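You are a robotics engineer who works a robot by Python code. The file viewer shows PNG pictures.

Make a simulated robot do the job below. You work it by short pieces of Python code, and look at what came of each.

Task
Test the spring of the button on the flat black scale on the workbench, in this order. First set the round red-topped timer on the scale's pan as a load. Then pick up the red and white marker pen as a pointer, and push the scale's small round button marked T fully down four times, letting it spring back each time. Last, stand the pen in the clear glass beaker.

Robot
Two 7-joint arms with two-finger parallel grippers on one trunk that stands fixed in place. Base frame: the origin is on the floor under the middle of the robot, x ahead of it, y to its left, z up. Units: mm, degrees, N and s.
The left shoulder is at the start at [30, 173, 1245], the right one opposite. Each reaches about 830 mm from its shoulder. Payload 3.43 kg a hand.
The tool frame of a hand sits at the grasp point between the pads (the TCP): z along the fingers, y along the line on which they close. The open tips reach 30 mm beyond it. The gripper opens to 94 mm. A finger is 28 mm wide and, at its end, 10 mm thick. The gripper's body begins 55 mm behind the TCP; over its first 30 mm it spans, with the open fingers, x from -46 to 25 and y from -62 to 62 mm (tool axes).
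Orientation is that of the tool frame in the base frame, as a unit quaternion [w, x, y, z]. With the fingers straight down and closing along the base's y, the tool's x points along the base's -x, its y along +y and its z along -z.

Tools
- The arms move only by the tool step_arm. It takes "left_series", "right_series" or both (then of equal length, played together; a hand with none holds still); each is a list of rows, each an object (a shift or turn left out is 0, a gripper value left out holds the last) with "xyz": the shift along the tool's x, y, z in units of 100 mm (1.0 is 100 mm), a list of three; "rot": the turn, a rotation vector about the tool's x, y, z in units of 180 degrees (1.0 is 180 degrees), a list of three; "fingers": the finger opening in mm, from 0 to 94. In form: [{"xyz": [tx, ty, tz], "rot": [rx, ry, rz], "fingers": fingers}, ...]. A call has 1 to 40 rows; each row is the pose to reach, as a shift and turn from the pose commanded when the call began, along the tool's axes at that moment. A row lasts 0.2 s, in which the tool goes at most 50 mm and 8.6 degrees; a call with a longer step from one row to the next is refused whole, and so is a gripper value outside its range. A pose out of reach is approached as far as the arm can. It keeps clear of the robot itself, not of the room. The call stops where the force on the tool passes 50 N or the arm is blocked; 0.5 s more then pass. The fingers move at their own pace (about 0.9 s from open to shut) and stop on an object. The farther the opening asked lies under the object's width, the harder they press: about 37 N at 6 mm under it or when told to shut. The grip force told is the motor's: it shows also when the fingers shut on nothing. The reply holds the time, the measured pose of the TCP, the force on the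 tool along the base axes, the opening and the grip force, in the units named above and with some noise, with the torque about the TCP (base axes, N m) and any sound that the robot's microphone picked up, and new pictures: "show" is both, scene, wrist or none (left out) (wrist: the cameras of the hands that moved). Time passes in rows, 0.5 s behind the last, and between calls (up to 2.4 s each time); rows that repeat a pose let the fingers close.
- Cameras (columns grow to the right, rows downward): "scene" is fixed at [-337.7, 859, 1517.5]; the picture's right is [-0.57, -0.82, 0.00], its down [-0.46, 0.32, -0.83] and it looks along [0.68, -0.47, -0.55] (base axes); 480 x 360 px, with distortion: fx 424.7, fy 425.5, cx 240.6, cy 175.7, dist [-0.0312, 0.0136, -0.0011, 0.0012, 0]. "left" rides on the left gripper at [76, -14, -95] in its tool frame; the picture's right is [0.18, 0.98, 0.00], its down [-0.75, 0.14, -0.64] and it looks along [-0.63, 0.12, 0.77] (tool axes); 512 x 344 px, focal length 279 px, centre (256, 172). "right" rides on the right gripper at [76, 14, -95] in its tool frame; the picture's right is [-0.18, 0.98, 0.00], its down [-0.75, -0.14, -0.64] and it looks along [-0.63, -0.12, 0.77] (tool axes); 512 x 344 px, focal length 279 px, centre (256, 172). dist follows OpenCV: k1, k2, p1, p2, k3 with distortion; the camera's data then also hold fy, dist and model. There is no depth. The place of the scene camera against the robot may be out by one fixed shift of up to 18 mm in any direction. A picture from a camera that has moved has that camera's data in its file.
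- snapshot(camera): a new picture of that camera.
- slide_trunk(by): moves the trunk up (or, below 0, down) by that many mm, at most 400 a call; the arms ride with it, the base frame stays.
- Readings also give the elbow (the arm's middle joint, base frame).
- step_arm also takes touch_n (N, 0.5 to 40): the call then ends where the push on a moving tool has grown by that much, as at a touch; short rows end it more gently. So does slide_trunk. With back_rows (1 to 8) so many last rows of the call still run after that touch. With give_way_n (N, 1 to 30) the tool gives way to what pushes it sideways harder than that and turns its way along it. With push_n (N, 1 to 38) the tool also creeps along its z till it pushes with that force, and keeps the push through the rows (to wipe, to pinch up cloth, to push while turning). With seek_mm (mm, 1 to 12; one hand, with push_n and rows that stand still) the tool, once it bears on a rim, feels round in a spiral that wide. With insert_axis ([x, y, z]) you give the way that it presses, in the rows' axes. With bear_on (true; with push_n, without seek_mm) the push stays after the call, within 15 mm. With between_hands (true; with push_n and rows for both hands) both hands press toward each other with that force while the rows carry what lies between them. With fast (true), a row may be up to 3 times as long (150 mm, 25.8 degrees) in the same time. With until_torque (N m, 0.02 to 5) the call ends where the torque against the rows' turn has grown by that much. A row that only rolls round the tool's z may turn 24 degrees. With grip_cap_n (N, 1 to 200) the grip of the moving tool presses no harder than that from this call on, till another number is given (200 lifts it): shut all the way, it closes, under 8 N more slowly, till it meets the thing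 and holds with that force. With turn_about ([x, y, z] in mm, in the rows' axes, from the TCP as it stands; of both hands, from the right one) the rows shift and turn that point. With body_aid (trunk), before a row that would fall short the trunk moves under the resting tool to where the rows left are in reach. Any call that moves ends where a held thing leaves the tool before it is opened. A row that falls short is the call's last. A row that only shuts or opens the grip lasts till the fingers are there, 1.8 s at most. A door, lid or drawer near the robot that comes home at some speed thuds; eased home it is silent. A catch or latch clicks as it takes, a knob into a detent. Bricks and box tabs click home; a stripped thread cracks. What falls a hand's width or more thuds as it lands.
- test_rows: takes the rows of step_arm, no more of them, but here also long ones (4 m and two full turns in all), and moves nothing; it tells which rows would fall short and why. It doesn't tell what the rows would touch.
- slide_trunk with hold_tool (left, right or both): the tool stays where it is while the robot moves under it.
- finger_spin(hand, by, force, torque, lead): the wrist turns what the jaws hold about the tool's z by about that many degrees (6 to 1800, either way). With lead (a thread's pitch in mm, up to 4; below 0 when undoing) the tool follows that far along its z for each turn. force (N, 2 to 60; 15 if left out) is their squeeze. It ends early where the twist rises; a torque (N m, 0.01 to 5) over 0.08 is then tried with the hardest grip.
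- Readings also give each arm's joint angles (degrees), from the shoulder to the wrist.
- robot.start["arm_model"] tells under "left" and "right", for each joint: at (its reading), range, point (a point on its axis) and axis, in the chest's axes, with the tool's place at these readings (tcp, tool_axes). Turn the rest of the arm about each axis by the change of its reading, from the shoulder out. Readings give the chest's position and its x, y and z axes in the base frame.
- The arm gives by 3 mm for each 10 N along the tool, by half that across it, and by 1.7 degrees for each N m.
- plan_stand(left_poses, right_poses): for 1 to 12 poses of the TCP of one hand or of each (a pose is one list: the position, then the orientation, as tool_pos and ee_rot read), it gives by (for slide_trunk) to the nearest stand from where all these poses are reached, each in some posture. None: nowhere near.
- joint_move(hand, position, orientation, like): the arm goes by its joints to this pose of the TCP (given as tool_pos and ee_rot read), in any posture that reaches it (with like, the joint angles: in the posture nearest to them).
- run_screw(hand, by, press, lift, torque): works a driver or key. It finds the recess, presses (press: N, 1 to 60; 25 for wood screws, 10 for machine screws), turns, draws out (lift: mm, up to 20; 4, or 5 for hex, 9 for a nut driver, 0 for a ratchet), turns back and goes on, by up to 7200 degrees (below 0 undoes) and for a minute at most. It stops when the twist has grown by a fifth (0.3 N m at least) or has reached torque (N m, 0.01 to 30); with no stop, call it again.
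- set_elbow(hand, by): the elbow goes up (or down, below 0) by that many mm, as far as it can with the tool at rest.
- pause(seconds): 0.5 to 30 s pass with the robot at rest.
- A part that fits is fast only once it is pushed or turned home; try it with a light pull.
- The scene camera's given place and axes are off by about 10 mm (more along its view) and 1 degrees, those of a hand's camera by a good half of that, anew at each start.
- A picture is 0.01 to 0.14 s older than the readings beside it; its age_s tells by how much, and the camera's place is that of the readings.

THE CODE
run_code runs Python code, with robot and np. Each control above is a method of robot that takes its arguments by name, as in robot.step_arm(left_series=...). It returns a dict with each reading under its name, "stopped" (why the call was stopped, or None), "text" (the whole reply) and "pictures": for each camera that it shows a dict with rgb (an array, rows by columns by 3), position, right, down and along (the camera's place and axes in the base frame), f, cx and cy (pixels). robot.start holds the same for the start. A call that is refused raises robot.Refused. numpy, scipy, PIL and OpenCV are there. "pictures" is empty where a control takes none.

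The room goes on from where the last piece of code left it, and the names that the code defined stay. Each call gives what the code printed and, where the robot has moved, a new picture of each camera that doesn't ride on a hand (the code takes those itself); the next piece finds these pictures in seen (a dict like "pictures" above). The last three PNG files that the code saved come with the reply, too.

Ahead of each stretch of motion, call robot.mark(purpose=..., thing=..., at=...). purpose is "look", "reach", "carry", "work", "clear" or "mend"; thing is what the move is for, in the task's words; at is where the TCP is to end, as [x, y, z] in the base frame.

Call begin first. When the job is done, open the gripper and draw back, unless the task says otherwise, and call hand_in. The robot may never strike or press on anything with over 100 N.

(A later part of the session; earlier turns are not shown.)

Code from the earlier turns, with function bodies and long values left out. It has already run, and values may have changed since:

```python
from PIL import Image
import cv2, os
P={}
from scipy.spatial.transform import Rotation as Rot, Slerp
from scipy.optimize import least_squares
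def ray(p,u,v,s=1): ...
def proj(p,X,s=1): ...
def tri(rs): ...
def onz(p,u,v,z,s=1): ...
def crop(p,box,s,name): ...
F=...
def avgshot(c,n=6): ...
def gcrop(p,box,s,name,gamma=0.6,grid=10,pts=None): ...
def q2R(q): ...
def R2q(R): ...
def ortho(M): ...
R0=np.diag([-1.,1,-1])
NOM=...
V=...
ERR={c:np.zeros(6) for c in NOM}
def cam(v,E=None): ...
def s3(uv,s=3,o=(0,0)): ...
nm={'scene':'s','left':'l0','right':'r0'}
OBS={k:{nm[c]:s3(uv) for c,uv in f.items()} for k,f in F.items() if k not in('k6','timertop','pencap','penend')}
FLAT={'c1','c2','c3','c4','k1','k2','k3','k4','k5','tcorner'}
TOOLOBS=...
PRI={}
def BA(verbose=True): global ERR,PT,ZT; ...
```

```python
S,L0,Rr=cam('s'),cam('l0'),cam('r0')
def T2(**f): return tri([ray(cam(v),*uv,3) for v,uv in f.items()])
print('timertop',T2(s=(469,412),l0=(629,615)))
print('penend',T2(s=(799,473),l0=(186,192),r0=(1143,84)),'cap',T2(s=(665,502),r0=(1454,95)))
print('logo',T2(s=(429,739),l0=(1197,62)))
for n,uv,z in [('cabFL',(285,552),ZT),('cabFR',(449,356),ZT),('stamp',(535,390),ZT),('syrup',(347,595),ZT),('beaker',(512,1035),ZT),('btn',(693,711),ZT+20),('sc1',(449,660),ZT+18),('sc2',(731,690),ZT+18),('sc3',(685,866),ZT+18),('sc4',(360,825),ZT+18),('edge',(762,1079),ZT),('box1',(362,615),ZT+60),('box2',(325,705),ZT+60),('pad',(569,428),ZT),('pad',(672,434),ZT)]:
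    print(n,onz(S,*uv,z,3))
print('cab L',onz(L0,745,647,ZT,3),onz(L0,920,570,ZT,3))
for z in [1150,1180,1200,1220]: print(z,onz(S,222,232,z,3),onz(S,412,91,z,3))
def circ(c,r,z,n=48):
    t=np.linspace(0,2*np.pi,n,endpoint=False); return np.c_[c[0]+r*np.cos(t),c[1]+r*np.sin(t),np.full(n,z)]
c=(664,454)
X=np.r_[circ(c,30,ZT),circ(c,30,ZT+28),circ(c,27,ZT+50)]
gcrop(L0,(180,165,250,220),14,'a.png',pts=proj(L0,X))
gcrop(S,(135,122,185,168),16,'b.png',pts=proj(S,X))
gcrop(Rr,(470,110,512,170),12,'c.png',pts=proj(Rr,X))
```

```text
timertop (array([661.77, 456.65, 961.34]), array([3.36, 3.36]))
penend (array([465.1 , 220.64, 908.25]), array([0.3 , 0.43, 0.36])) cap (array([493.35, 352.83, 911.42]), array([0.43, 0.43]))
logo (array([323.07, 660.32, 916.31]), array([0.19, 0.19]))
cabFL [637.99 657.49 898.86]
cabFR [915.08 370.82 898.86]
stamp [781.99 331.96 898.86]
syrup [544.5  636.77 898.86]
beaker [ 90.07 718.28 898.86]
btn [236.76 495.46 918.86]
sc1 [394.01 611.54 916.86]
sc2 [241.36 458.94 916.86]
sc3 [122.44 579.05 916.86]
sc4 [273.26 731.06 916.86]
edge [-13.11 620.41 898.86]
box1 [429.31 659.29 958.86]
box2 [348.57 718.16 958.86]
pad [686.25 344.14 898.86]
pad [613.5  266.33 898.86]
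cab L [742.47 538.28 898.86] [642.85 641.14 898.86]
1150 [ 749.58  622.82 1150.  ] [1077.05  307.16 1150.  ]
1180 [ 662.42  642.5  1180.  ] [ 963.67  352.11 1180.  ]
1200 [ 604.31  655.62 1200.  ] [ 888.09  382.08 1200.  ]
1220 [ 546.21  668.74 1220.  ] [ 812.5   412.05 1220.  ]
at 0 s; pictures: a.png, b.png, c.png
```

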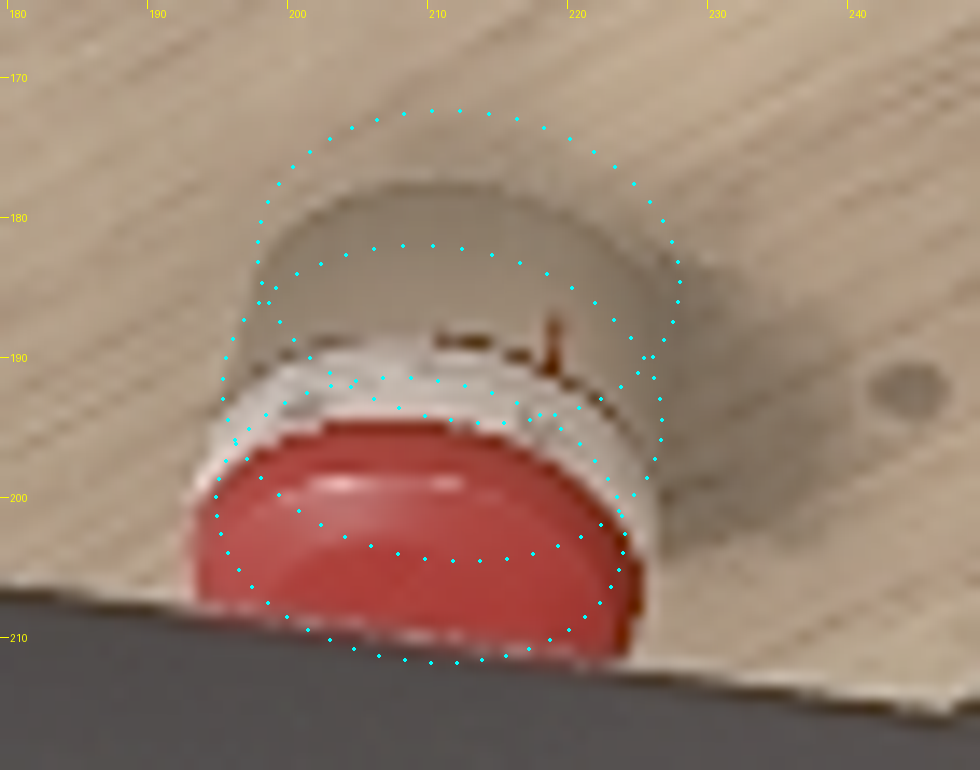

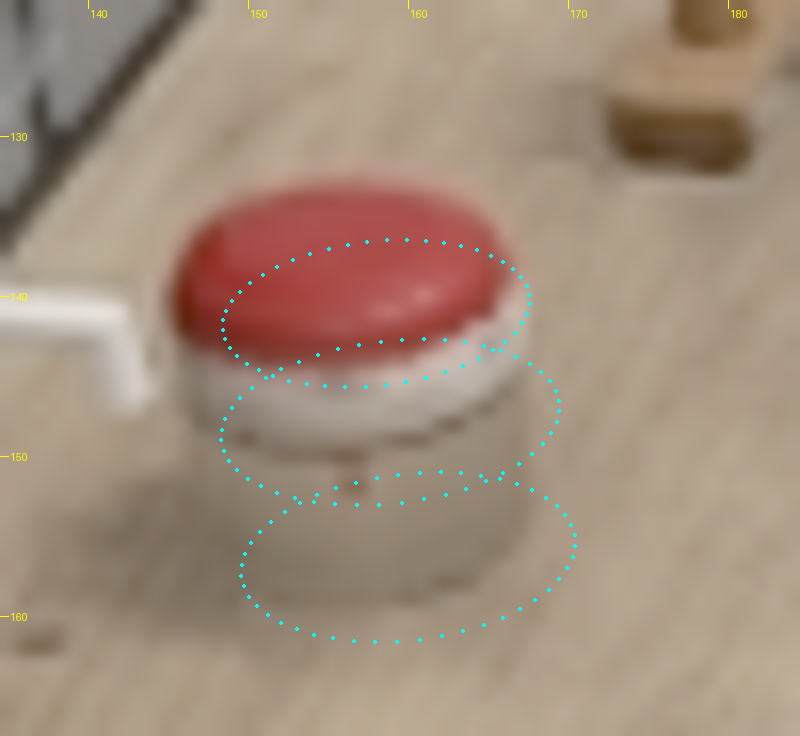

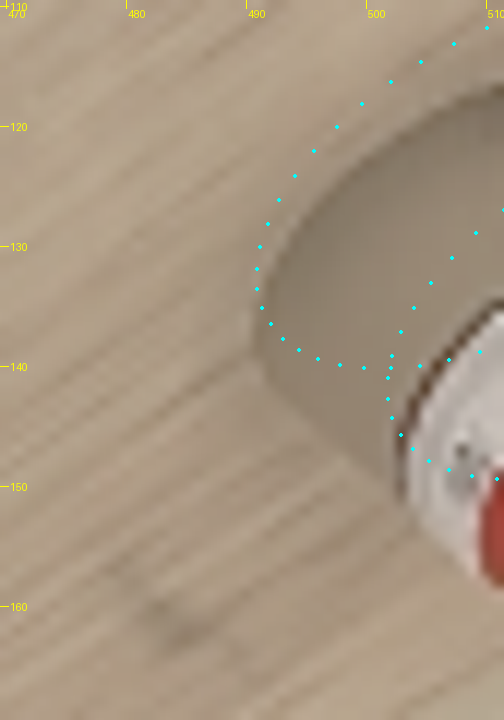

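```python
c=(678,454)
X=np.r_[circ(c,30,ZT),circ(c,30,ZT+33),circ(c,29,ZT+50)]
gcrop(L0,(180,165,250,220),10,'a.png',pts=proj(L0,X))
gcrop(S,(135,122,185,168),12,'b.png',pts=proj(S,X))
AM=robot.start['arm_model']['left']
at=np.array(AM['at']);LIM=np.array(AM['range']);AP=np.array(AM['point']);AX=np.array(AM['axis']);AX/=np.linalg.norm(AX,axis=1)[:,None]
def FK(q,ch=1245.):
    R=np.eye(3);t=np.array([0,0,ch]);pts=[];axs=[]
    for i in range(7):
        pts.append(R@AP[i]+t);axs.append(R@AX[i])
        Ri=Rot.from_rotvec(AX[i]*np.radians(q[i]-at[i])).as_matrix()
        t=t+R@(AP[i]-Ri@AP[i]);R=R@Ri
    return R@np.array(AM['tcp'])+t,R@np.array(AM['tool_axes']).T,np.array(pts),np.array(axs)
def IK(T,R,q0,ch=1245.,w=0.02):
    def f(q):
        t,r,_,_=FK(q,ch); return np.r_[t-T,300*Rot.from_matrix(r@R.T).as_rotvec(),w*(q-q0)]
    s=least_squares(f,np.clip(q0,LIM[:,0]+2.1,LIM[:,1]-2.1),bounds=(LIM[:,0]+2,LIM[:,1]-2))
    return s.x,np.linalg.norm(s.fun[:6])
def ori(az,tilt,roll=0):
    # fingers lean by tilt from straight down toward azimuth az; roll 0: camera on the near, lower side
    return Rot.from_euler('z',az,degrees=True).as_matrix()@Rot.from_euler('y',-tilt,degrees=True).as_matrix()@R0@Rot.from_euler('z',roll,degrees=True).as_matrix()
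CT=np.array([351.3,483.0,1215.2]);CR=R0.copy()
def rows_for(poses,T=None,R=None):
    T=CT if T is None else T;R=CR if R is None else R
    out=[]
    for p in poses:
        d=dict(xyz=(R.T@(np.array(p[0])-T)/100).tolist(),rot=(Rot.from_matrix(R.T@p[1]).as_rotvec()/np.pi).tolist())
        if len(p)>2 and p[2] is not None: d['fingers']=float(p[2])
        out.append(d)
    return out
for tilt in [25,30,35,40,45]:
    R=ori(24,tilt);T=np.array([678,454,ZT+20])-R[:,2]*17
    for ch in (1245,1150):
        print(tilt,ch,*IK(T,R,at,ch))
    print(robot.test_rows(left_series=rows_for([(T,R)]))['text'])
```

```text
25 1245 [ 25.2   86.35  -4.22  14.2  -16.17  46.26   3.38] 0.8555357144059732
25 1150 [ 20.9   68.35  -7.13  34.63 -15.29  44.7    6.05] 0.030480153488070306
every row is in reach
30 1245 [ 22.71  76.57 -10.82  37.43 -13.04  28.18   6.79] 0.0227319094277797
30 1150 [ 18.91  63.42 -11.21  47.32 -13.84  32.09   7.71] 0.013727547437783141
every row is in reach
35 1245 [ 20.15  73.69 -16.45  47.26  -7.45  16.52   5.77] 0.015357441427684648
35 1150 [ 16.3   60.89 -16.22  55.96 -10.16  21.22   7.35] 0.011916645672283227
every row is in reach
40 1245 [ 18.08  72.5  -20.39  54.03   1.16   6.41   0.28] 0.015776476844894798
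40 1150 [ 13.57  59.75 -21.12  62.6   -3.21  11.24   3.55] 0.01379431458828352
every row is in reach
45 1245 [ 18.19  71.67 -19.53  59.02   9.27  -2.87  -8.61] 0.01605250120125469
45 1150 [ 12.33  59.1  -22.93  67.87   5.28   1.96  -3.82] 0.015110790892692356
every row is in reach
at 0 s; pictures: scene, a.png, b.png
```

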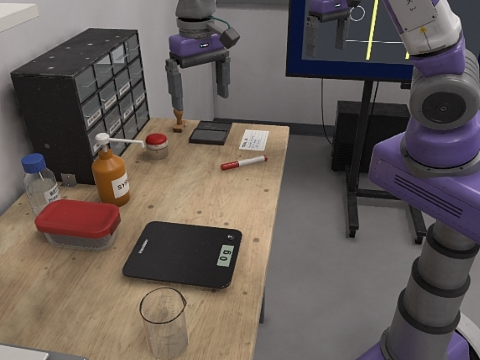

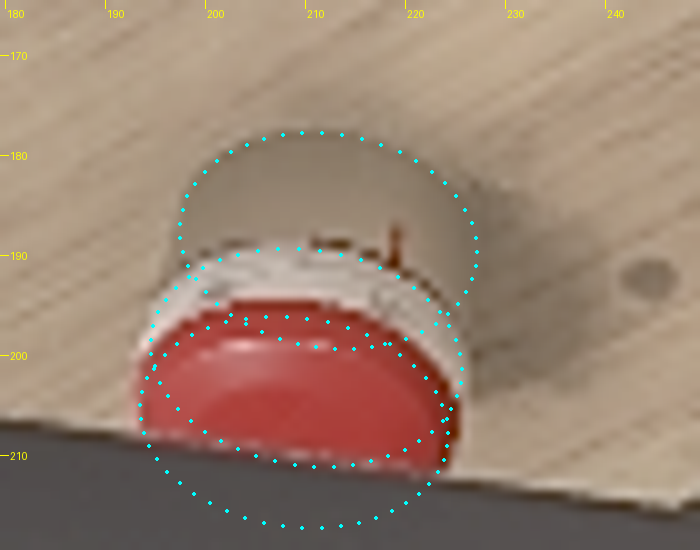

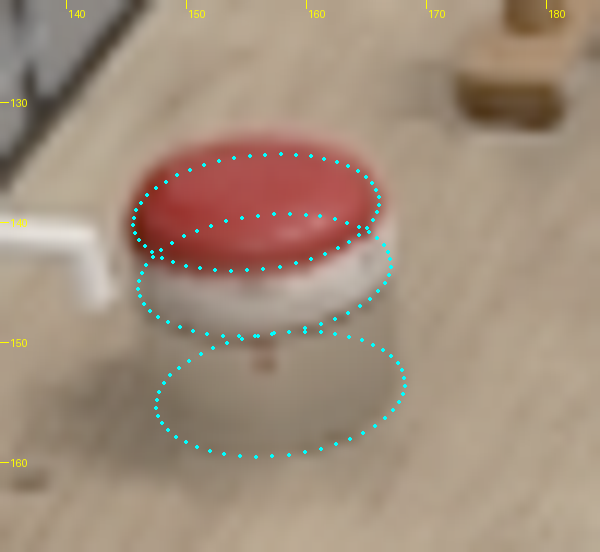

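```python
from scipy.interpolate import CubicSpline, PchipInterpolator
def path(wps,vmax=38,wmax=7.0,nmin=3,T0=None,R0_=None,ramp=0.25):
    T0=CT if T0 is None else T0;Rs=CR if R0_ is None else R0_
    Ts=np.array([T0]+[w[0] for w in wps],float);Rs=Rot.from_matrix([Rs]+[w[1] for w in wps])
    seg=np.maximum(np.linalg.norm(np.diff(Ts,axis=0),axis=1)/vmax,np.degrees((Rs[:-1].inv()*Rs[1:]).magnitude())/wmax)+1e-6
    s=np.r_[0,np.cumsum(seg)]
    sp=PchipInterpolator(s,Ts);sl=Slerp(s,Rs)
    u=np.linspace(0,s[-1],400);Tu=sp(u);Ru=sl(u)
    d=np.r_[0,np.cumsum(np.maximum(np.linalg.norm(np.diff(Tu,axis=0),axis=1)/vmax,np.degrees((Ru[:-1].inv()*Ru[1:]).magnitude())/wmax))]
    n=nmin
    while True:
        k=np.arange(n)+0.5;v=np.minimum(1,np.minimum(k,n-k)/2.5)
        if v.sum()>=d[-1]:break
        n+=1
    uu=np.clip(np.interp(np.cumsum(v)/v.sum()*d[-1],d,u),0,s[-1])
    return [(sp(x),sl(x).as_matrix()) for x in uu]
def sim(poses,q,ch=1245,every=4):
    for i,p in enumerate(poses):
        q,e=IK(p[0],p[1],q,ch)
        if i%every==0 or i==len(poses)-1: print('  ',i,p[0].round(),q.round(),round(e,1))
    return q
def brief(r):
    print({k:r[k] for k in r if k in('clock','stopped','left_tool_pos','left_ft_force','left_moment','left_opening','left_finger_force','left_joint angles','left_elbow','chest position') or 'sound' in k or 'heard' in k})
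    for l in r['text'].split('\n'):
        if not l.startswith(('clock','left_','right_','trunk travel','chest')): print('  >',l)
def go(poses,**kw):
    global CT,CR,LAST
    r=robot.step_arm(left_series=rows_for(poses),**kw);LAST=r
    if r['stopped']: CT=np.array(r['left_tool_pos']);CR=q2R(r['left_ee_rot'])
    else: CT=np.array(poses[-1][0],float);CR=poses[-1][1]
    brief(r);print('  dev',np.array(r['left_tool_pos'])-poses[-1][0],np.degrees(Rot.from_matrix(q2R(r['left_ee_rot'])@poses[-1][1].T).as_rotvec()))
    return r
def view(name,r=None):
    r=r or LAST;p=avgshot('left',4)
    V[name]=dict(cam='left',T=np.array(r['left_tool_pos']),R=q2R(r['left_ee_rot']),p=p,CT=CT.copy(),CR=CR.copy());return cam(name)
def timer_tcp(c,z,R):
    f=R[:,2].copy();f[2]=0;f/=np.linalg.norm(f)
    return np.array([c[0],c[1],z+13])+2*f-30*R[:,2]
Rg=ori(25,32);Tg=timer_tcp((678,454),ZT,Rg);Tpre=Tg-85*Rg[:,2]
p1=path([(np.array([500,440,1140]),ori(14,18)),(Tpre,Rg)]);print(Tg,Tpre,len(p1))
q=sim(p1,at);q=sim(path([(Tg,Rg)],T0=Tpre,R0_=Rg),q)
Rp=ori(50,32);Tp=timer_tcp((275,612),917,Rp)
q=sim(path([(Tg+[-12,-5,45],Rg),([480,425,1010],ori(32,32)),([340,480,1010],ori(42,32)),(Tp+[0,0,30],Rp),(Tp,Rp)],T0=Tg,R0_=Rg),q)
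qq=q
print('B')
Rb=ori(78,-45);Tb=np.array([487,322,932.])
q=sim(path([(Tp-80*Rp[:,2],Rp),([260,480,1070],ori(60,-5)),(Tb+[0,0,70],Rb),(Tb,Rb)],T0=Tp,R0_=Rp),qq)
Rk=ori(60,45);Tk=np.array([228,480,1030.])
q=sim(path([(Tb+[0,0,60],Rb),(Tk+[0,0,40],Rk),(Tk,Rk)],T0=Tb,R0_=Rb),q)
q=sim(path([(Tk+[0,0,60],Rk),([88,700,1130],ori(80,45)),([88,700,1020],ori(80,45))],T0=Tk,R0_=Rk),q)
print(robot.test_rows(left_series=rows_for(p1+[(Tg,Rg)]))['text'])
```

```text
[665.4  448.13 937.3 ] [ 624.58  429.09 1009.39] 12
   0 [ 358.  481. 1213.] [ 33.  12.  -2.  93. -17.  64. -29.] 0.0
   4 [ 473.  445. 1158.] [ 26.  23.  -2.  91. -18.  43.  -9.] 0.0
   8 [ 584.  431. 1062.] [ 17.  43. -11.  81. -21.  22.  11.] 0.0
   11 [ 625.  429. 1009.] [ 14.  55. -17.  72. -20.  14.  18.] 0.0
   0 [ 628.  431. 1004.] [ 15.  56. -16.  71. -20.  15.  18.] 0.0
   4 [665. 448. 937.] [ 22.  73. -11.  46. -19.  22.  13.] 0.0
   0 [665. 447. 944.] [ 22.  72. -11.  47. -19.  22.  14.] 0.0
   4 [ 570.  431. 1004.] [  9.  50. -26.  88. -18.   4.  22.] 0.0
   8 [ 428.  434. 1010.] [  1.  39. -40. 120. -15. -15.  21.] 0.0
   12 [ 313.  513. 1008.] [ 18.  31. -41. 127. -26. -23.  23.] 0.0
   16 [266. 601. 963.] [ 40.  38. -32. 114. -39. -24.  33.] 0.0
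   17 [266. 601. 955.] [ 40.  39. -32. 114. -39. -24.  33.] 0.0
B
   0 [263. 599. 962.] [ 40.  38. -33. 115. -39. -24.  32.] 0.0
   4 [ 241.  546. 1043.] [ 49.  16. -14. 124. -42.   1.  31.] 0.0
   8 [ 259.  484. 1070.] [ 53.  16.   2. 114. -19.  40.  23.] 0.0
   12 [ 359.  397. 1056.] [44. 31.  7. 97. -8. 58. 36.] 0.0
   16 [ 477.  327. 1018.] [37. 56. 11. 66.  3. 76. 47.] 0.0
   20 [487. 322. 932.] [39. 72. 11. 50.  4. 79. 45.] 0.0
   0 [487. 322. 939.] [39. 71. 12. 51.  4. 79. 45.] 0.0
   4 [ 470.  332. 1015.] [36. 50.  9. 76. -1. 65. 48.] 0.0
   8 [ 379.  388. 1047.] [ 32.  26.  -0. 109. -18.  37.  51.] 0.0
   12 [ 273.  452. 1065.] [ 24.  10. -22. 136. -98.  13. 113.] 0.1
   16 [ 228.  480. 1059.] [  64.   16.    9.  145. -162.   43.  159.] 28.9
   18 [ 228.  480. 1030.] [  81.   25.   26.  145. -162.   52.  153.] 22.9
   0 [ 228.  480. 1037.] [  86.   24.   32.  145. -160.   51.  149.] 24.7
   4 [ 192.  536. 1112.] [ 127.    4.   65.  145. -161.   32.  156.] 2.2
   8 [ 117.  654. 1127.] [ 127.   10.   51.  125. -162.   17.  150.] 6.3
   12 [  88.  700. 1048.] [ 118.   28.   40.  116. -160.   26.  143.] 0.0
   14 [  88.  700. 1020.] [ 117.   33.   40.  115. -162.   29.  142.] 0.0
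every row is in reach
at 0 s; pictures: scene
```

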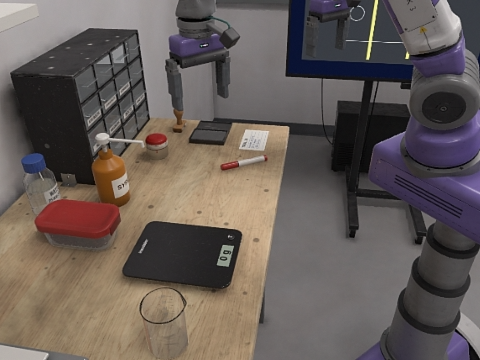

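```python
robot.mark(purpose="reach",thing="round red-topped timer",at=Tg.tolist())
r=go(p1)
C=view('l1')
X=np.r_[circ(c,30.5,ZT),circ(c,30.5,ZT+33),circ(c,29,ZT+50)]
gcrop(C,(0,0,512,344),3,'a.png',gamma=0.8,grid=20,pts=proj(C,X))
```

```text
{'stopped': None, 'clock': 2.9, 'left_tool_pos': [625.6, 428.1, 1009.7], 'left_ft_force': [0.1, -0.5, 0.3], 'left_moment': [-0.01, -0.01, -0.04], 'left_opening': 93.9, 'left_finger_force': 0.0, 'left_joint angles': [14.5, 54.9, -16.3, 72.4, -21.1, 14.5, 19.2], 'left_elbow': [301.6, 303.9, 1367.7], 'chest position': [-0.1, -0.8, 1245.2]}
  > left joints allow a turn about the tool's z of: [220.0, -220.0]
  dev [ 1.02 -0.99  0.31] [-0.13 -0.03  0.2 ]
at 3 s; pictures: scene, a.png
```

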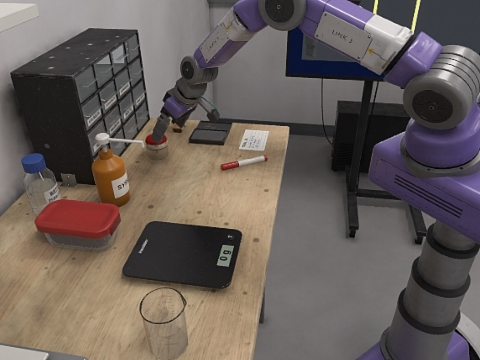

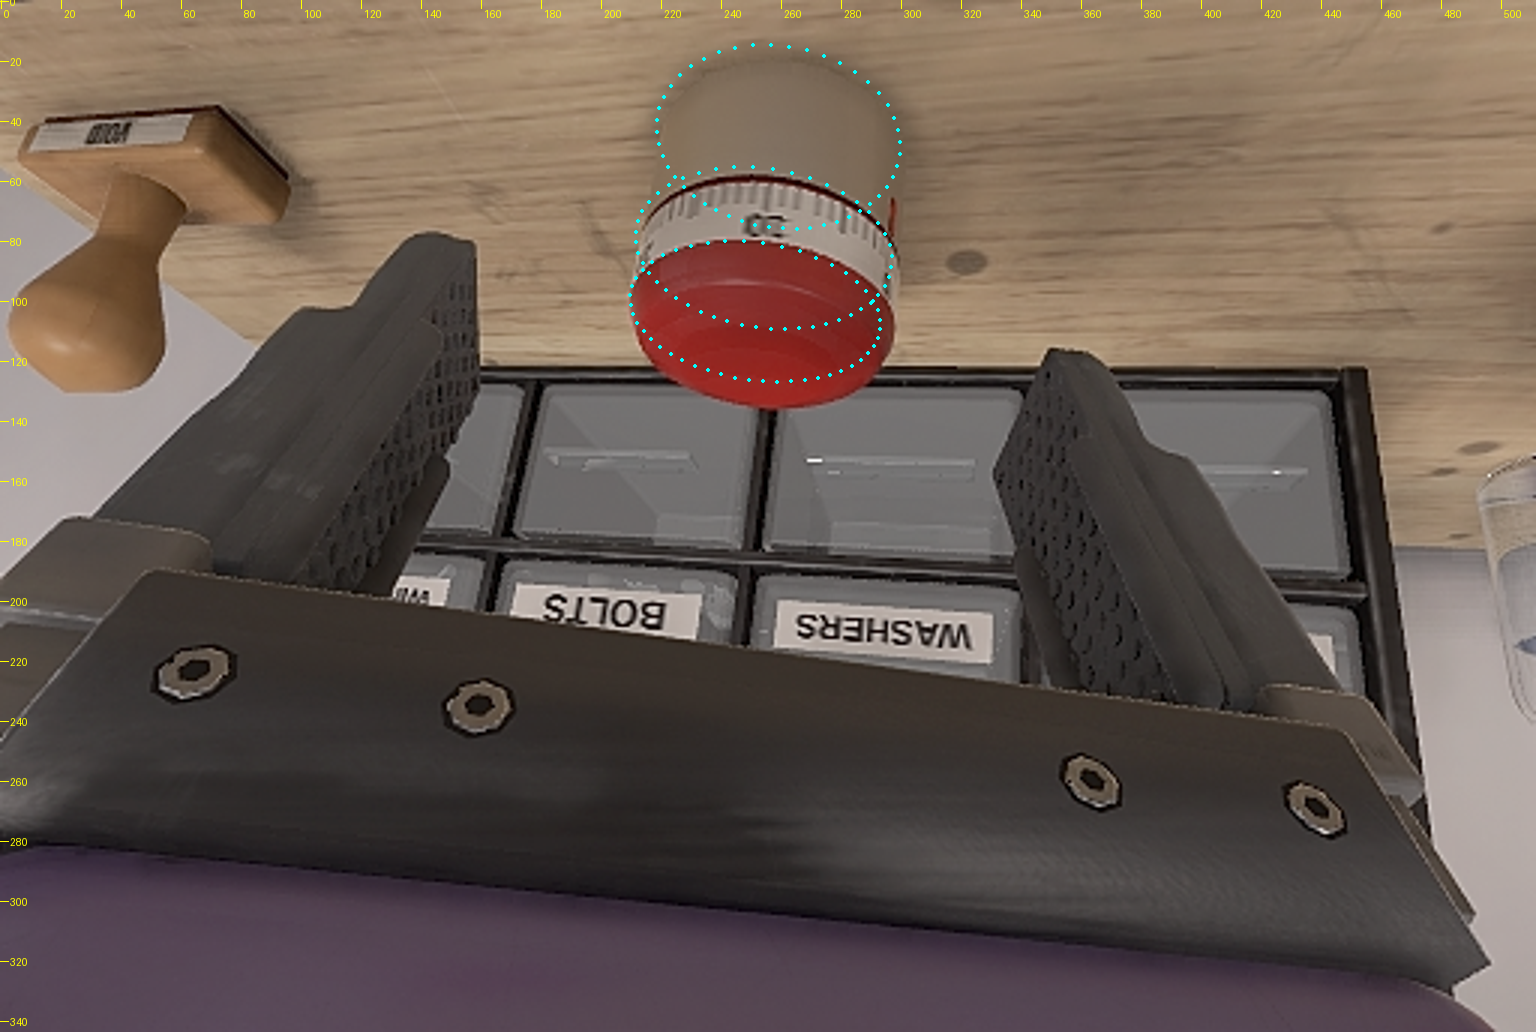

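```python
OBS['k4']['l1']=s3((966,262))
OBS['k4']['l0']=np.array([244.4,192.4])
OBS['mark']={'l1':s3((893,200)),'l0':np.array([219.1,187]),'s':np.array([156.6,152.4])}
OBS['cab']={'l1':s3((1367,368)),'s':s3((286,552))}
BA()
C=cam('l1');L0=cam('l0');S=cam('s')
ring=[('l1',s3(u)) for u in [(645,226),(662,204),(700,184),(750,178),(800,184),(850,204),(880,228),(895,252)]]+[('l0',np.array(u)) for u in [(198,191),(204,188.8),(213,188.8),(216.5,189.8),(223,193.7)]]+[('s',np.array(u)) for u in [(149.5,148.9),(155,149.8),(160,149.1),(163,148)]]+[('r0',np.array(u)) for u in [(503,147),(505,141.5),(509.5,136)]]
def fitcirc(obs,x0):
    def f(x):
        out=[]
        for v,uv in obs:
            pp=proj(cam(v),circ(x[:2],x[3],x[2],1440)); out.append(np.linalg.norm(pp-uv,axis=1).min())
        return out
    def g(x): return [ (np.linalg.norm(onz(cam(v),*uv,x[2])[:2]-x[:2])-x[3])*cam(v)['f']/np.linalg.norm(cam(v)['position']-x[:3]) for v,uv in obs]
    s=least_squares(g,x0);return s.x,s.fun
print(fitcirc(ring,[678,454,932,30]))
```

```text
c1 [511.67 191.57 900.2 ] ['s', 'l0', 'r0'] [0.94 0.9  0.14]
c2 [600.56 103.57 900.2 ] ['s', 'l0', 'r0'] [0.26 0.42 0.2 ]
c3 [653.41 156.52 900.19] ['s', 'r0'] [0.17 0.13]
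c4 [563.97 244.91 900.15] ['s', 'r0'] [0.58 0.36]
k1 [460.82 578.8  900.18] ['s', 'l0'] [0.16 0.28]
k2 [373.42 495.04 900.17] ['s', 'l0'] [0.34 0.44]
k3 [417.57 320.56 900.18] ['s', 'l0'] [0.11 0.14]
k4 [676.71 519.86 900.22] ['s', 'l0', 'l1'] [0.23 0.72 0.73]
k5 [374.11 705.37 900.17] ['s', 'l0'] [0.12 0.19]
tcorner [588.48  30.28 900.18] ['s', 'r0'] [0.29 0.43]
penring [483.22 305.11 912.31] ['s', 'l0', 'r0'] [0.67 0.39 0.39]
pump [ 470.29  569.19 1067.13] ['s', 'l0'] [0.13 0.19]
mark [648.09 468.08 925.45] ['l1', 'l0', 's'] [0.3  0.99 0.2 ]
cab [630.48 656.42 900.36] ['l1', 's'] [0.95 1.17]
{'scene': array([1.08, 9.45, 5.11, 0.46, 0.22, 0.8 ]), 'left': array([-4.72,  3.7 , -1.11,  0.13, -0.4 , -0.37]), 'right': array([ 3.91, -0.63,  4.  , -0.22, -0.22, -0.04])} [900.18  13.54  29.95  25.07 -63.08  20.78  37.92] sd [5.46 3.14 4.54 0.2  0.24 0.17 0.53 0.41 0.77 0.2  0.17 0.11 0.56 0.53 0.81 0.24 0.19 0.13 2.2 ]
(array([677.36, 455.57, 933.74,  30.38]), array([ 0.02, -0.22, -0.28, -0.73, -0.73, -0.64, -0.39,  0.  ,  1.76,  1.36,  1.02,  0.8 ,  0.34, -0.25,  0.51,  0.72,  0.71, -0.27,  0.6 ,  1.27]))
at 3 s; pictures: none, as the robot has not moved
```

```python
c=(677.4,455.5);Tg=timer_tcp(c,900.2,Rg)
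robot.mark(purpose="reach",thing="round red-topped timer",at=Tg.tolist())
r=go(path([(Tg,Rg)],vmax=28)+[(Tg,Rg,0)],grip_cap_n=22)
C=view('l2');gcrop(C,(0,0,512,344),2,'a.png',gamma=0.8,grid=20)
```

```text
{'stopped': None, 'clock': 6.2, 'left_tool_pos': [664.3, 448.7, 939.5], 'left_ft_force': [-0.5, -0.1, 0.5], 'left_moment': [-0.05, -0.01, 0.04], 'left_opening': 64.7, 'left_finger_force': 19.3, 'left_joint angles': [22.1, 72.6, -10.1, 46.0, -19.8, 22.0, 13.9], 'left_elbow': [324.2, 315.3, 1259.4], 'chest position': [-0.2, -0.8, 1245.2]}
  > left joints allow a turn about the tool's z of: [210.0, -200.0]
  dev [-0.5  -0.93  0.86] [0.09 0.13 0.16]
at 6 s; pictures: scene, a.png
```

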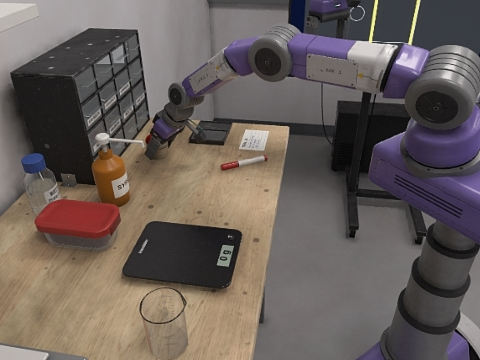

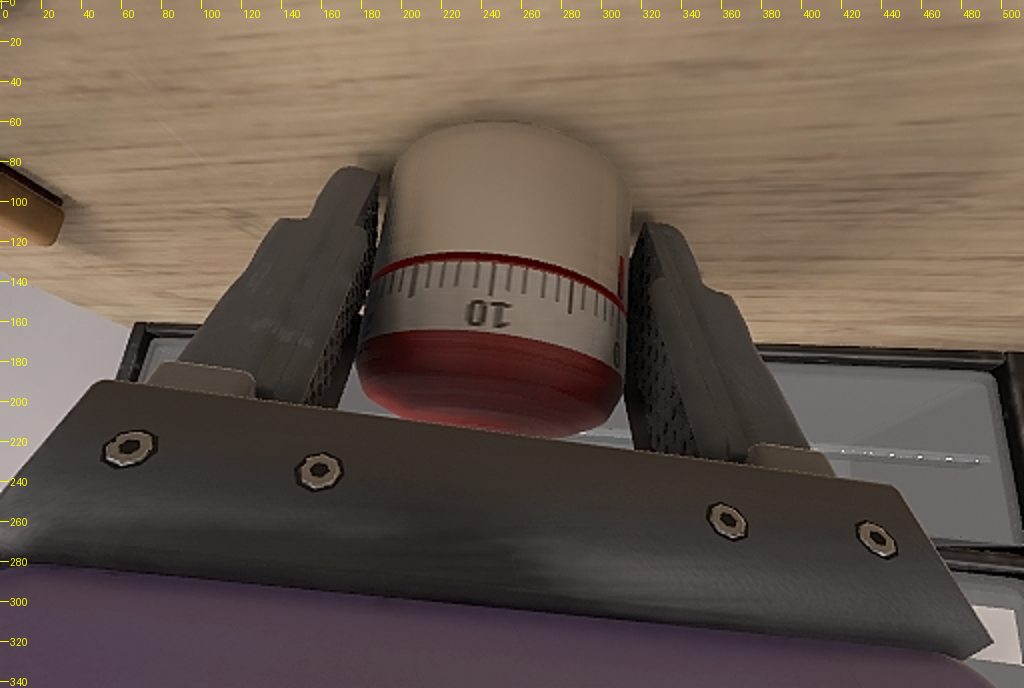

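```python
C=view('l2')
v=V['l2']
def tp(v,X): return v['T']+np.atleast_2d(X)@v['R'].T
for op in (64.7,61): print(proj(C,tp(v,[[13.5,-op/2,30],[13.5,op/2,30]])))
X=np.r_[circ(c,31.5,ZT),circ(c,31.5,ZT+33)]
gcrop(C,(150,45,350,225),6,'a.png',gamma=0.6,pts=proj(C,X))
Rp=ori(52,32);Tp=timer_tcp((280,616),917.5,Rp)
p2=path([(Tg+[-12,-5,45],Rg),([480,425,1015],ori(32,32)),([345,480,1015],ori(43,32)),(Tp+[0,0,35],Rp),(Tp+[0,0,10],Rp)],vmax=36)
q=sim(p2,np.array(r['left_joint angles']),every=2)
print(robot.test_rows(left_series=rows_for(p2))['text'])
```

```text
[[189.69  85.95]
 [321.43 109.87]]
[[193.66  86.67]
 [317.86 109.22]]
   0 [664. 449. 946.] [ 22.  71. -10.  48. -20.  22.  14.] 0.0
   2 [639. 442. 992.] [ 17.  60. -15.  64. -20.  17.  18.] 0.0
   4 [ 572.  431. 1008.] [  9.  49. -25.  88. -19.   5.  23.] 0.0
   6 [ 502.  426. 1015.] [  3.  43. -34. 106. -17.  -5.  24.] 0.0
   8 [ 432.  433. 1015.] [ -0.  39. -41. 119. -15. -14.  23.] 0.0
   10 [ 368.  463. 1015.] [  5.  34. -44. 127. -18. -20.  22.] 0.0
   12 [ 319.  512. 1013.] [ 16.  31. -42. 127. -25. -21.  24.] 0.0
   14 [ 285.  574. 1005.] [ 32.  31. -35. 120. -37. -19.  30.] 0.0
   16 [271. 605. 973.] [ 39.  37. -32. 114. -38. -21.  34.] 0.0
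   17 [271. 605. 966.] [ 39.  38. -32. 113. -37. -22.  34.] 0.0
every row is in reach
at 6 s; pictures: scene, a.png
```

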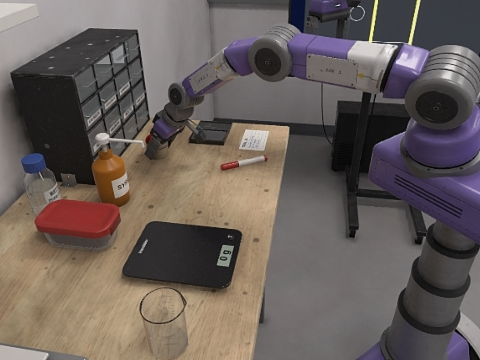

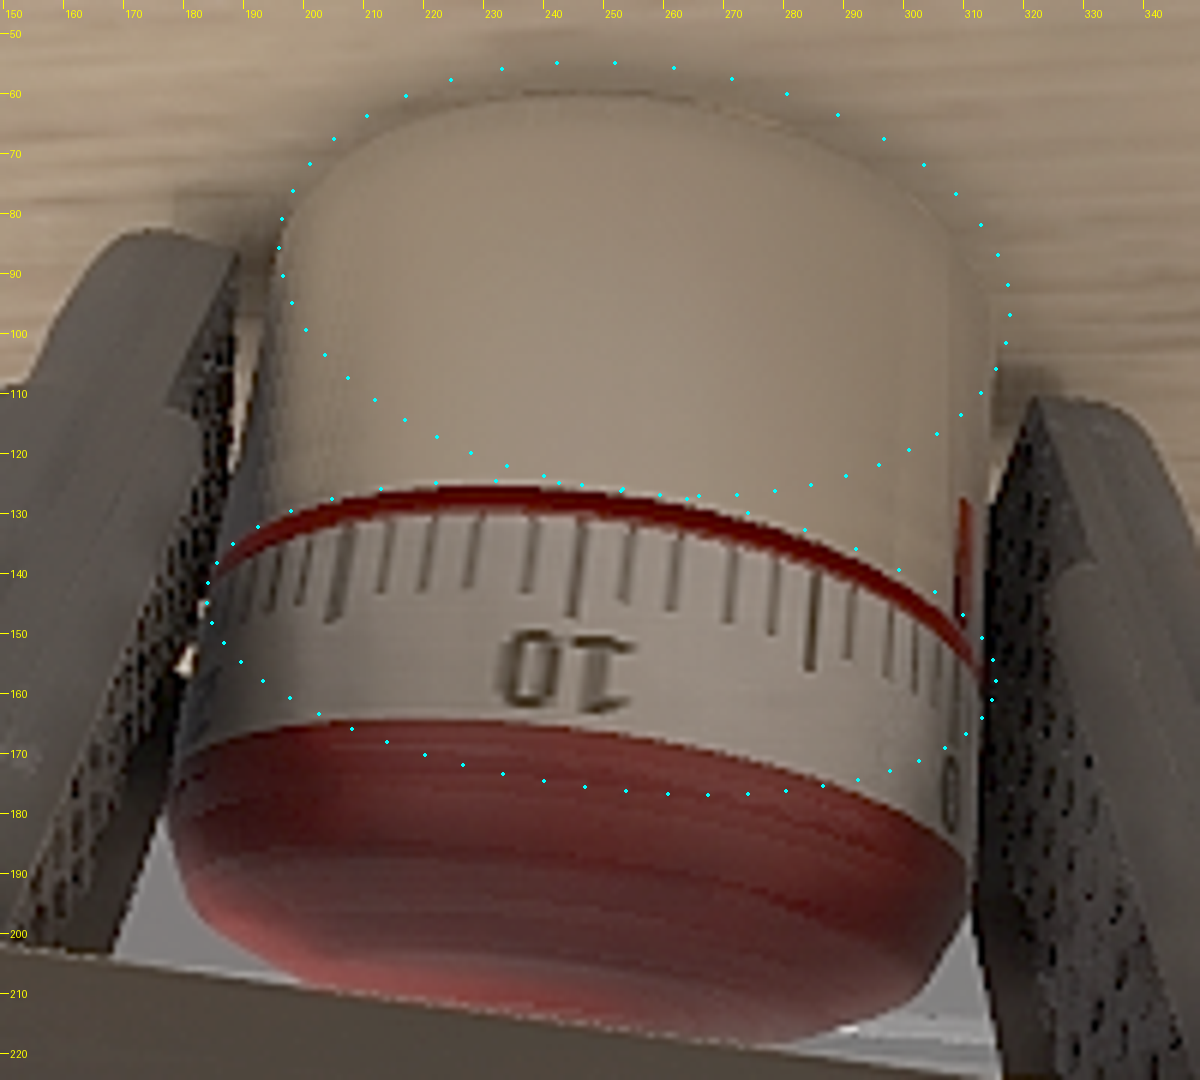

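```python
robot.mark(purpose="carry",thing="round red-topped timer onto the scale's pan",at=Tp.tolist())
r=go(p2)
C=view('l3');gcrop(C,(0,0,512,344),3,'a.png',gamma=0.7,grid=20)
gcrop(avgshot('scene'),(100,160,280,320),6,'b.png',gamma=0.7)
```

```text
{'stopped': None, 'clock': 10.4, 'left_tool_pos': [272.7, 605.0, 966.5], 'left_ft_force': [-0.2, -1.0, -1.7], 'left_moment': [-0.02, 0.04, 0.0], 'left_opening': 64.7, 'left_finger_force': 19.3, 'left_joint angles': [36.7, 38.7, -34.9, 113.1, -39.6, -22.8, 36.9], 'left_elbow': [197.4, 392.5, 1415.4], 'chest position': [0.2, -0.4, 1245.2]}
  > left joints allow a turn about the tool's z of: [290.0, -320.0]
  dev [ 1.26 -0.05  0.56] [ 0.04 -0.26 -0.09]
at 10 s; pictures: scene, a.png, b.png
```

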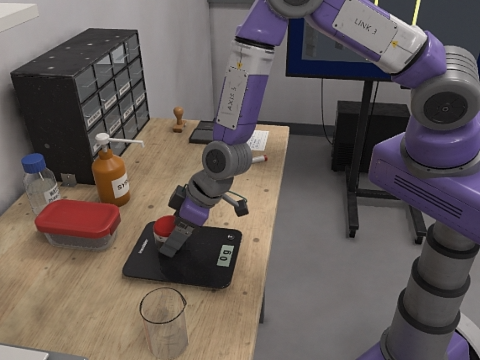

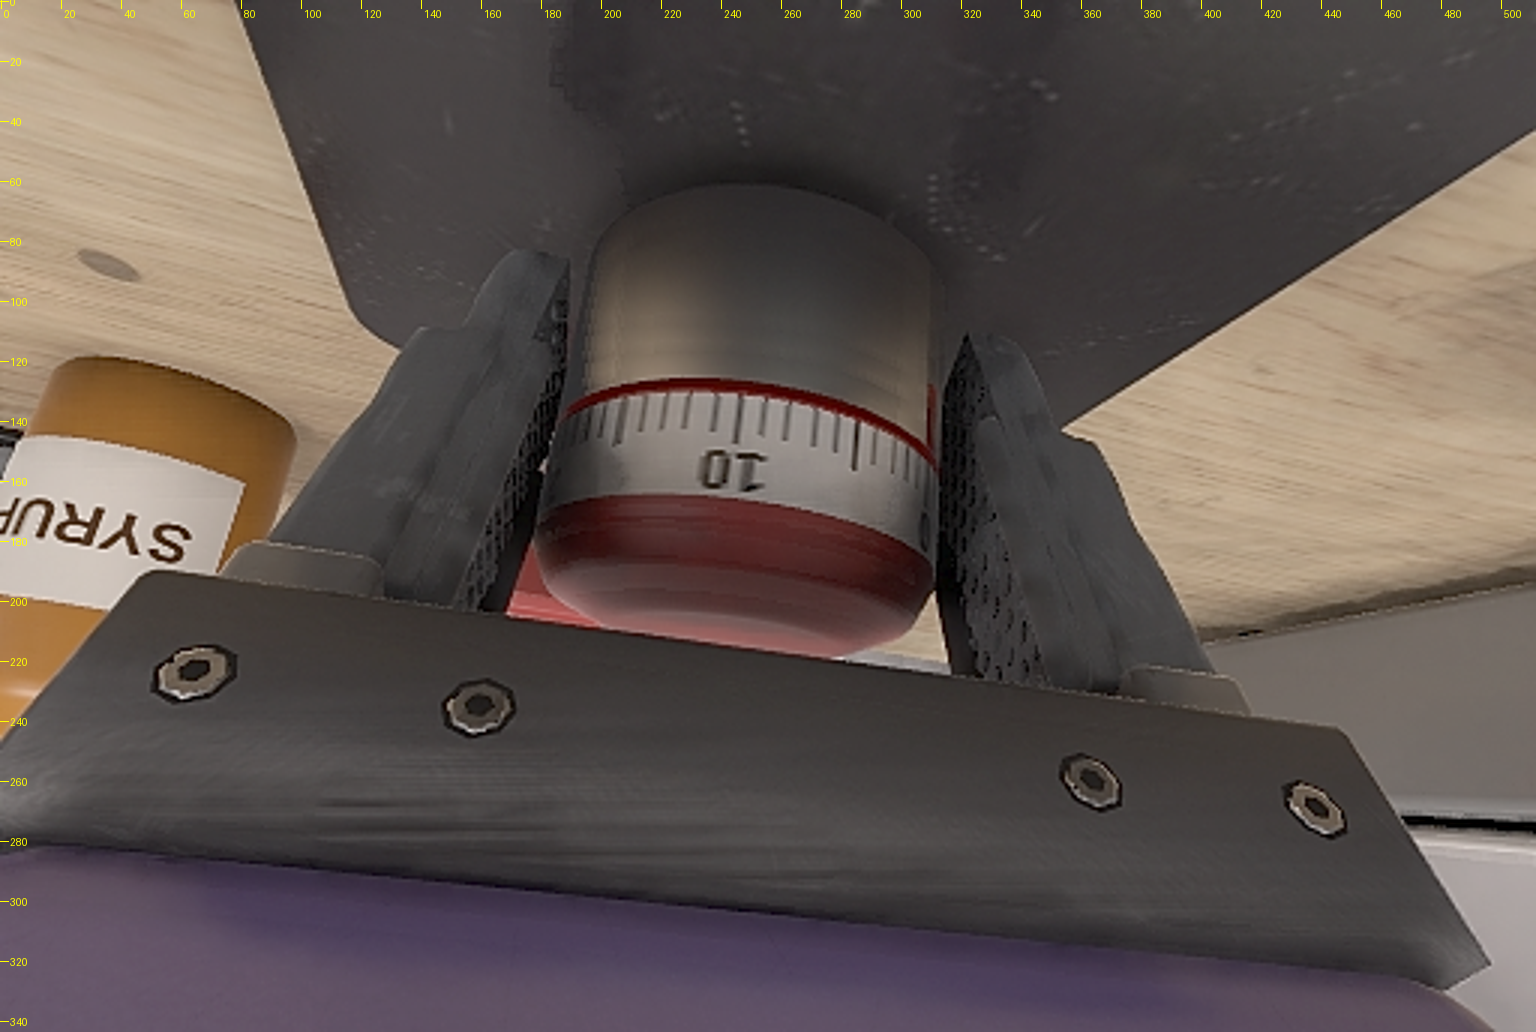

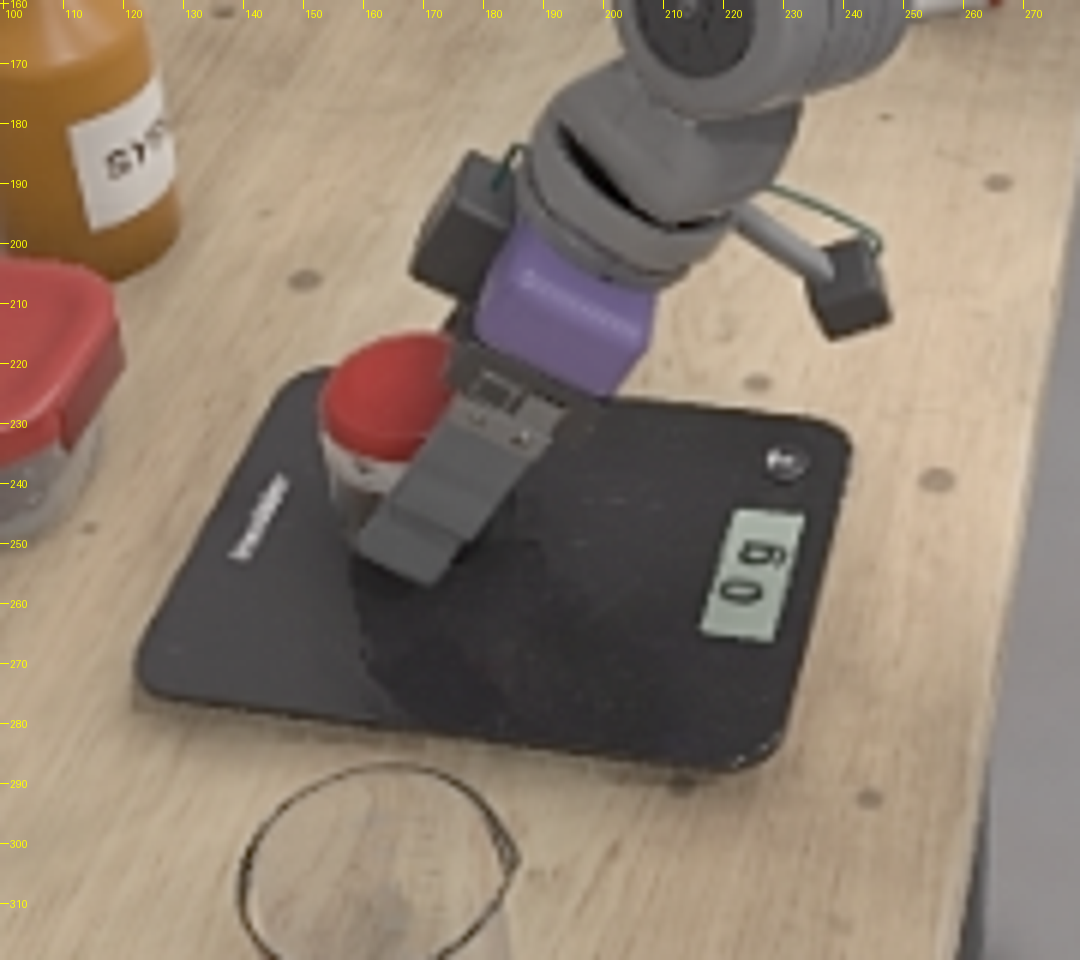

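```python
T0=CT.copy()
r=go([(T0-[0,0,d],Rp) for d in [3,5.5,7.5,9,10,11,12,13,14,15]],touch_n=2.5)
print(Tp)
gcrop(avgshot('scene'),(100,160,280,320),5,'b.png',gamma=0.7)
```

```text
{'stopped': "stopped in row 7 (left hand): the force on the tool changed by as much as was asked; the commanded pose now lies on the row's line, as far along as the tool got", 'clock': 12.3, 'left_tool_pos': [271.5, 606.3, 957.8], 'left_ft_force': [0.6, 0.1, -0.3], 'left_moment': [-0.01, 0.05, -0.03], 'left_opening': 64.7, 'left_finger_force': 19.0, 'left_joint angles': [37.1, 40.4, -35.0, 112.5, -38.7, -23.9, 36.5], 'left_elbow': [201.5, 396.9, 1402.3], 'chest position': [-0.1, -0.5, 1245.2]}
  > left joints allow a turn about the tool's z of: [290.0, -320.0]
  > stopped in row 7 (left hand): the force on the tool changed by as much as was asked; the commanded pose now lies on the row's line, as far along as the tool got
  dev [0.06 1.25 6.86] [ 0.14 -0.21 -0.07]
[271.44 605.05 955.94]
at 12 s; pictures: scene, b.png
```

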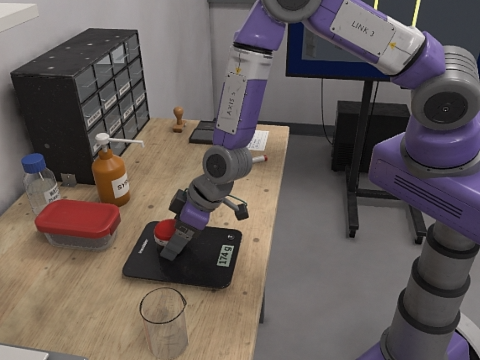

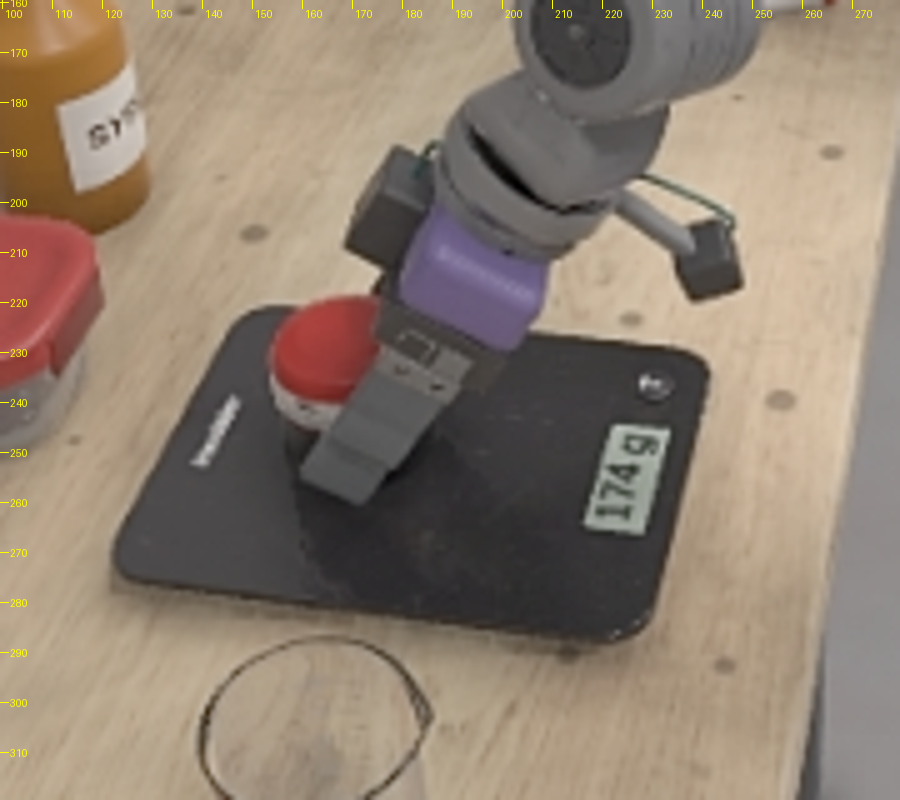

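```python
CT=np.array([271.44,605.05,957.3]);CR=Rp.copy()
def hcam(T,R): return cam(dict(cam='left',T=np.array(T,float),R=R,p=P['left']))
Tv=np.array([258,500,1035.]);Rv=ori(61,-6)
print(proj(hcam(Tv,Rv),[237,495,921]))
robot.mark(purpose="clear",thing="round red-topped timer",at=Tv.tolist())
p3=[(CT.copy(),Rp,88)]+path([(CT-70*Rp[:,2],Rp),(Tv,Rv)],vmax=30,wmax=7)
r=go(p3,grip_cap_n=200)
C=view('l4');gcrop(C,(0,0,512,344),3,'a.png',gamma=0.7,grid=20,pts=proj(C,[237,495,921]))
S4=avgshot('scene');gcrop(S4,(100,160,280,360),5,'b.png',gamma=0.7)
```

```text
[[276.2   65.96]]
{'stopped': None, 'clock': 15.5, 'left_tool_pos': [258.4, 500.8, 1035.7], 'left_ft_force': [-0.3, 0.4, -0.4], 'left_moment': [-0.03, 0.0, 0.01], 'left_opening': 87.4, 'left_finger_force': 0.0, 'left_joint angles': [68.1, 23.6, 17.3, 108.6, -27.3, 41.8, 28.4], 'left_elbow': [99.9, 405.4, 1460.8], 'chest position': [-0.1, -0.4, 1245.2]}
  > left joints allow a turn about the tool's z of: [230.0, -220.0]
  dev [0.4 0.8 0.7] [-0.18 -0.24  0.21]
at 16 s; pictures: scene, a.png, b.png
```

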